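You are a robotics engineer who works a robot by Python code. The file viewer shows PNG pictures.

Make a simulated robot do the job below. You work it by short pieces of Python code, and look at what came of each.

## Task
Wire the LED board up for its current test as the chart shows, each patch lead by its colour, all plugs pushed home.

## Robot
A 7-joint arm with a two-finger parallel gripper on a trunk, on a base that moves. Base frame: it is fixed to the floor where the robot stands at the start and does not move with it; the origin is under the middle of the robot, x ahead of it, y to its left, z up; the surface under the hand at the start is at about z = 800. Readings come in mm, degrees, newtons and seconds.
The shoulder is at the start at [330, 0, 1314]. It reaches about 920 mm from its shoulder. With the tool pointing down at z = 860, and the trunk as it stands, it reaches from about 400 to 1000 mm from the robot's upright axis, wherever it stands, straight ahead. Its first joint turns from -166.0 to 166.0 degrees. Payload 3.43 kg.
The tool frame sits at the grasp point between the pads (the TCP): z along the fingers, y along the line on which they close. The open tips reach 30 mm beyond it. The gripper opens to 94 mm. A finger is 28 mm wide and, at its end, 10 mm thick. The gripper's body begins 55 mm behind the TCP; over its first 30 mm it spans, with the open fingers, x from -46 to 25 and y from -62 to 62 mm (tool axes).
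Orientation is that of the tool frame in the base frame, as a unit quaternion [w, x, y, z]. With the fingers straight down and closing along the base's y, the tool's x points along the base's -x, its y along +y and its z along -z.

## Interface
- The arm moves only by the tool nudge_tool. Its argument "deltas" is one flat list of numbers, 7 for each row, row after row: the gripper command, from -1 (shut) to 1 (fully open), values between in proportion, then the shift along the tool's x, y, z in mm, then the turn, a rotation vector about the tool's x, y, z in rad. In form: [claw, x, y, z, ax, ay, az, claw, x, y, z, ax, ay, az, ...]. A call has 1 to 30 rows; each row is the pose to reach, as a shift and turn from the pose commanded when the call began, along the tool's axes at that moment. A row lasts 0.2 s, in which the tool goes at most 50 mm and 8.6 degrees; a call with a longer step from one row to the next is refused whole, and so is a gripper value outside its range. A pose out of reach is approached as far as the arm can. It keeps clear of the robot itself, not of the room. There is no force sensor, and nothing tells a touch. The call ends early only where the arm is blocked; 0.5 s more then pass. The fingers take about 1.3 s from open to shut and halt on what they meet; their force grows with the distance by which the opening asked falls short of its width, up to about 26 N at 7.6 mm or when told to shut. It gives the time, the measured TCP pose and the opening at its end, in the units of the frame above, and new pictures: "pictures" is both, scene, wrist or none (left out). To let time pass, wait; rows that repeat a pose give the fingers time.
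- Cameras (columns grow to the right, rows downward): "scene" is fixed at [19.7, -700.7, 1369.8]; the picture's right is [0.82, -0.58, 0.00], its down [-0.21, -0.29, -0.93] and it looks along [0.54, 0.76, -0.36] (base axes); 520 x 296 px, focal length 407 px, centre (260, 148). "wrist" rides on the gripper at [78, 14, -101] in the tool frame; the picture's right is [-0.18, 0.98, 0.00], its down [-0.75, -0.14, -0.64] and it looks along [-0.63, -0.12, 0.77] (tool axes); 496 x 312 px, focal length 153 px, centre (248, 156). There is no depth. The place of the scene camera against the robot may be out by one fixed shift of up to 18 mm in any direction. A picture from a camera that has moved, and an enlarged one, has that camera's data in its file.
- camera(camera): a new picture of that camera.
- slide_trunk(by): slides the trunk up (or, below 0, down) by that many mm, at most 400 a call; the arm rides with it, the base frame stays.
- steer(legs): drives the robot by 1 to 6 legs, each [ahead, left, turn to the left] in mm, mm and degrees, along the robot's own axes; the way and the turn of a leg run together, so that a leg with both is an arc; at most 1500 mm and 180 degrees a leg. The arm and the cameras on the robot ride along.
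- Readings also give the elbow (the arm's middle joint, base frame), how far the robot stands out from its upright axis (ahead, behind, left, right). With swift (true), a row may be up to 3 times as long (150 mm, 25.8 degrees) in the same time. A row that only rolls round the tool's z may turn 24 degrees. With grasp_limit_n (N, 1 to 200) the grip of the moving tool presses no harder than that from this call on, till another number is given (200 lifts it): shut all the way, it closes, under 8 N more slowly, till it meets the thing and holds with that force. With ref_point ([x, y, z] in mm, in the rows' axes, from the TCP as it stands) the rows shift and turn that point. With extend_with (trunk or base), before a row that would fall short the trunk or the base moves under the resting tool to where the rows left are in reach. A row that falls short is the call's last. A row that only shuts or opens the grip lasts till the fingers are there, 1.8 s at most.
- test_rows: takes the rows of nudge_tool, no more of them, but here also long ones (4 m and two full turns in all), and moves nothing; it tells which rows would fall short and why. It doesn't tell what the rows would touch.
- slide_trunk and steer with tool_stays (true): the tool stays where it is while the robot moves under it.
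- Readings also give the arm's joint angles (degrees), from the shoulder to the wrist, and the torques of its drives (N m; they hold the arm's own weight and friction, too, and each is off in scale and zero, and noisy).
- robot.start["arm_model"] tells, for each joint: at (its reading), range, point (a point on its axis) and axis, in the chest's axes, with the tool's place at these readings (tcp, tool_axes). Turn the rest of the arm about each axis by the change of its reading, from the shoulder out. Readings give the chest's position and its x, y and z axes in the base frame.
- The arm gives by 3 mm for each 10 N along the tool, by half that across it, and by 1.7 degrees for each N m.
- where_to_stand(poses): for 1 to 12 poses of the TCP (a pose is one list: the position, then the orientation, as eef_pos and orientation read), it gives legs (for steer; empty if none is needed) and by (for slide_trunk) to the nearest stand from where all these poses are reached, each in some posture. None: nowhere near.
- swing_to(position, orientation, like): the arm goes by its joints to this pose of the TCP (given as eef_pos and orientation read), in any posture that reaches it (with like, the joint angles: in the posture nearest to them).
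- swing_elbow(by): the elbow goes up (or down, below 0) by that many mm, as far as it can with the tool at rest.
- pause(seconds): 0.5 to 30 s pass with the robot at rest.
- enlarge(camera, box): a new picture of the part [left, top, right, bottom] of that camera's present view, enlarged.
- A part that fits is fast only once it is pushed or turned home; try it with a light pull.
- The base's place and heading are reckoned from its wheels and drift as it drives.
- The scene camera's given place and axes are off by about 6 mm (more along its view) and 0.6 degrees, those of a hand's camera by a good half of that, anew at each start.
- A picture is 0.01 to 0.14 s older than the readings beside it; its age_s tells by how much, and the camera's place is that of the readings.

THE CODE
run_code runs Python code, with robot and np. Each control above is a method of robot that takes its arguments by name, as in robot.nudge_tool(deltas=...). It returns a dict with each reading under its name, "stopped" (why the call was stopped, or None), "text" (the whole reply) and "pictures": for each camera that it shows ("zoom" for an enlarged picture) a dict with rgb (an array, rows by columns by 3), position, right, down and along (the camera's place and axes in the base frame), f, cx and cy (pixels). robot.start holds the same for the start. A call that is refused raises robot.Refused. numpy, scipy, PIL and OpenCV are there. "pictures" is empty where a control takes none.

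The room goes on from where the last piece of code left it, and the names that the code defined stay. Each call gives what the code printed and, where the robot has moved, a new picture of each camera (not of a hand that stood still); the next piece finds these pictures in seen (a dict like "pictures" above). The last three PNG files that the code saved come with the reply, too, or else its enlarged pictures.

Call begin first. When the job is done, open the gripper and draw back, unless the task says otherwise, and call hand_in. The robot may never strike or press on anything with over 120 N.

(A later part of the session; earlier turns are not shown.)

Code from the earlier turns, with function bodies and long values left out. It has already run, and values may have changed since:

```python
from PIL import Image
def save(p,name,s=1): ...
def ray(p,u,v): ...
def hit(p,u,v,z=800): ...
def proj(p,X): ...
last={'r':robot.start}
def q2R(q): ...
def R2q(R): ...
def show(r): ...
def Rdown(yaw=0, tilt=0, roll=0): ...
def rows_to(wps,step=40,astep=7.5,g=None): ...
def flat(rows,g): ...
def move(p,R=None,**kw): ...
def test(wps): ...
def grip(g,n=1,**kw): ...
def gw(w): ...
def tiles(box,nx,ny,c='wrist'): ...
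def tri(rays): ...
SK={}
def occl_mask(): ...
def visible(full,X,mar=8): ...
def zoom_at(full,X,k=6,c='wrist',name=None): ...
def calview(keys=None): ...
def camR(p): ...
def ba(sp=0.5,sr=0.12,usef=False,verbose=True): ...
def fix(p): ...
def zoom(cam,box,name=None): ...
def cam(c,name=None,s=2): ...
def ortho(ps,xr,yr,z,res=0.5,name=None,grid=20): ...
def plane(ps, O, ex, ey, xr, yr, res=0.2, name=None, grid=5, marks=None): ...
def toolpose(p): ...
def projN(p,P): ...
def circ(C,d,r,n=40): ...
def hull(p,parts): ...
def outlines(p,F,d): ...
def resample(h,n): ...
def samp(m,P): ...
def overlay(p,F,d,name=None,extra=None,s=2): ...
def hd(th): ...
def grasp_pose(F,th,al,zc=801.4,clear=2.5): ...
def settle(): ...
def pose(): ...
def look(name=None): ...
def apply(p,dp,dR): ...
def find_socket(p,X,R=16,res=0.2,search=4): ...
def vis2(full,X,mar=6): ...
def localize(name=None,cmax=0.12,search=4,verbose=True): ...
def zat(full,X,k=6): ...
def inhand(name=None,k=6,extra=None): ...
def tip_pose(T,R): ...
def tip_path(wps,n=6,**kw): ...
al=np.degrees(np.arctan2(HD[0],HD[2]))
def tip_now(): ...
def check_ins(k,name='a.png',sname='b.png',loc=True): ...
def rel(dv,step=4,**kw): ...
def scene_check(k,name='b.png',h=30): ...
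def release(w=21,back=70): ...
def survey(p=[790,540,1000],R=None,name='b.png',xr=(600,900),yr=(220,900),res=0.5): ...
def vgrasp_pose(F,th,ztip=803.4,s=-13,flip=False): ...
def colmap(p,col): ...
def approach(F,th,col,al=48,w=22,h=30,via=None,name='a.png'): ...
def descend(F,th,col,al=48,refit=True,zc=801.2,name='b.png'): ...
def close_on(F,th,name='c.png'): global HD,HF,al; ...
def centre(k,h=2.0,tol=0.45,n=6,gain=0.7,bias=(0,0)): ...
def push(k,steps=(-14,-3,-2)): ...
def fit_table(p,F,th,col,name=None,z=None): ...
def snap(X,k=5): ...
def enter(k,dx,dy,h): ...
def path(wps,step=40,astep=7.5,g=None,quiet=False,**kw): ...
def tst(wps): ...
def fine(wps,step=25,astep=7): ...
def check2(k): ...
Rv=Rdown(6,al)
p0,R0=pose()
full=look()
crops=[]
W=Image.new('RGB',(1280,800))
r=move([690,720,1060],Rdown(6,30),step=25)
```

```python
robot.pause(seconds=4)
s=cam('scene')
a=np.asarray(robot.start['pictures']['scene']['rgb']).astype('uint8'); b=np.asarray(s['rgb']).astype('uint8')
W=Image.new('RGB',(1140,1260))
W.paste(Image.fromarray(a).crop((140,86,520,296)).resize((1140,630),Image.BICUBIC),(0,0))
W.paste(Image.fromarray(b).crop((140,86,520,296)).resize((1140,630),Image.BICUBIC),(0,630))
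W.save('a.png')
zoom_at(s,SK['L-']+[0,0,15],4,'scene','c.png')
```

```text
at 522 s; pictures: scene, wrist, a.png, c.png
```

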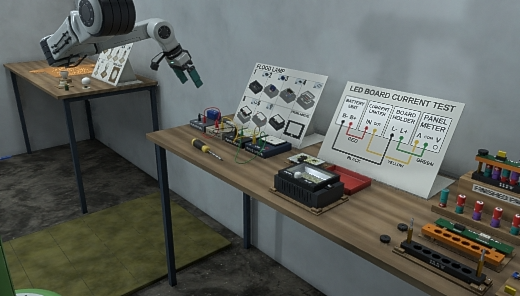

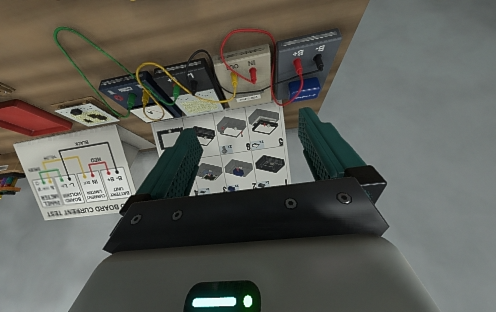

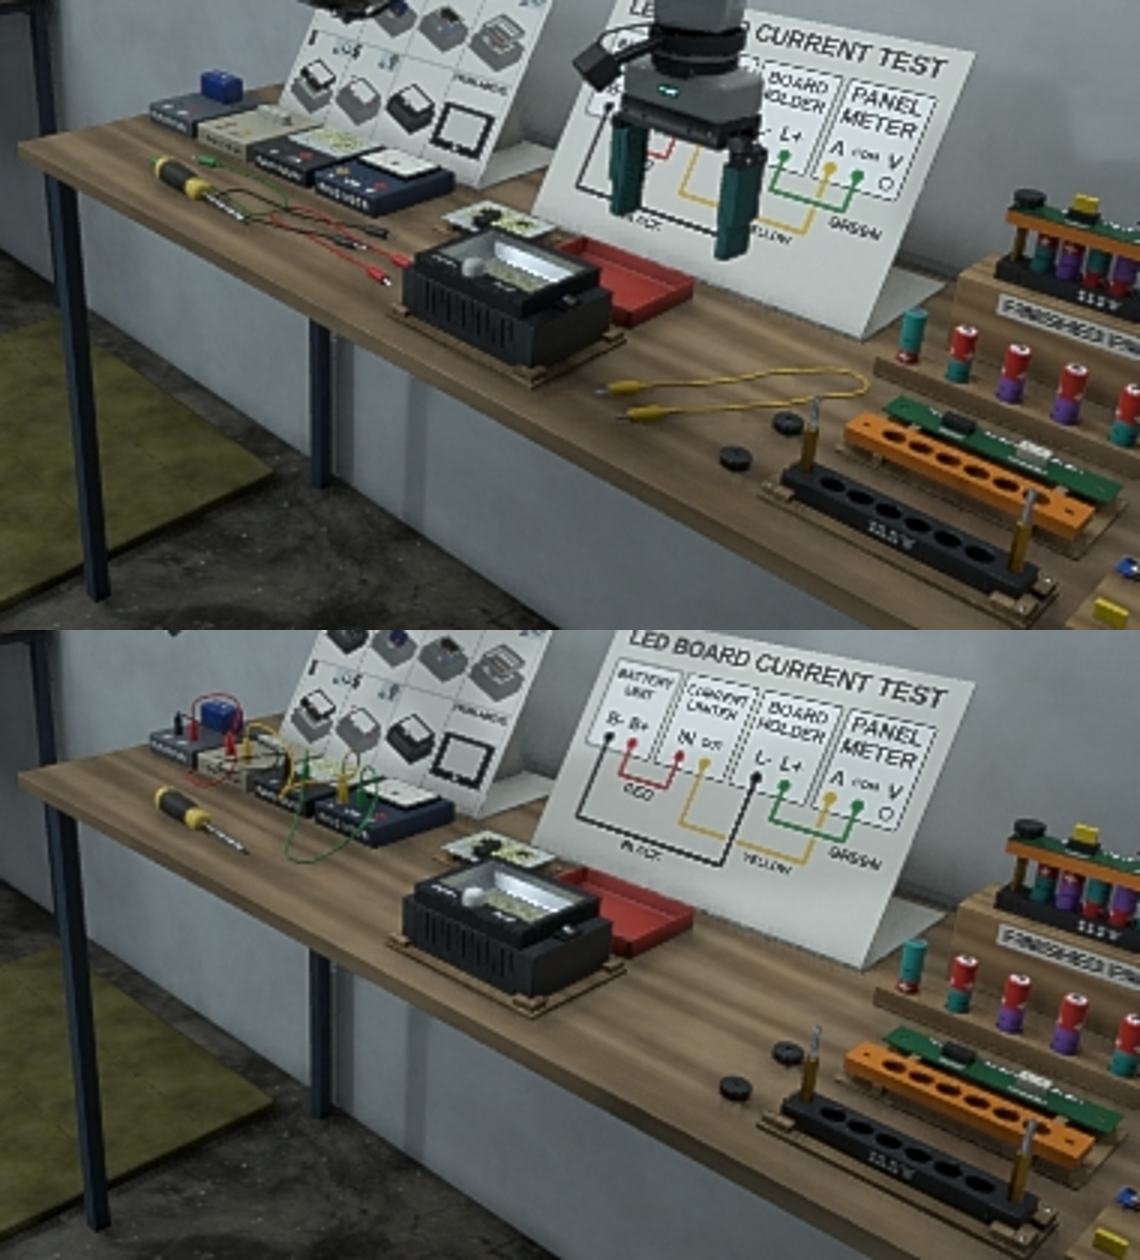

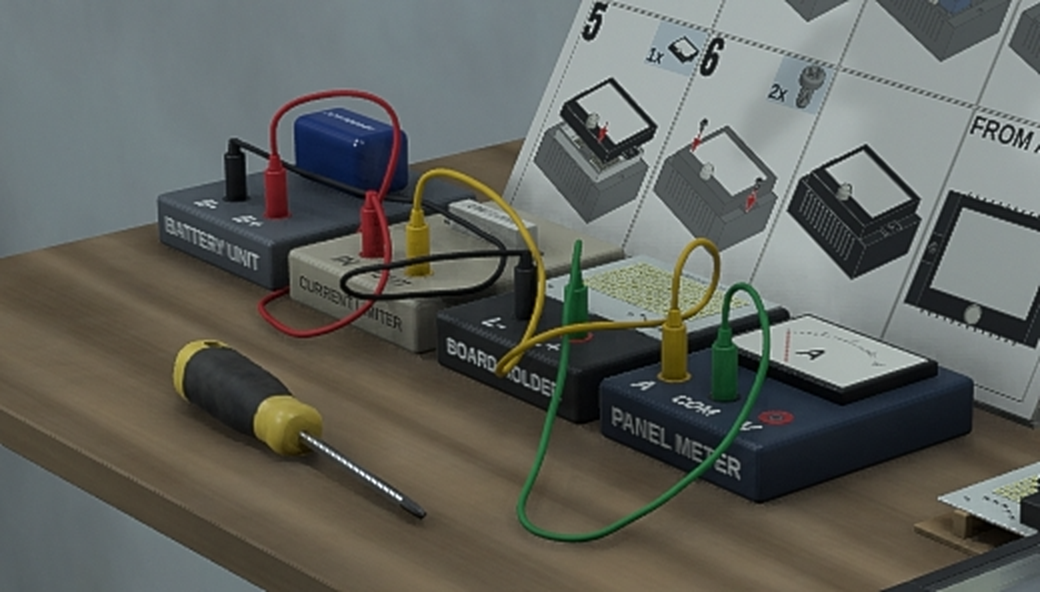

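Request:
hand_in()

```text
Handed in.
```

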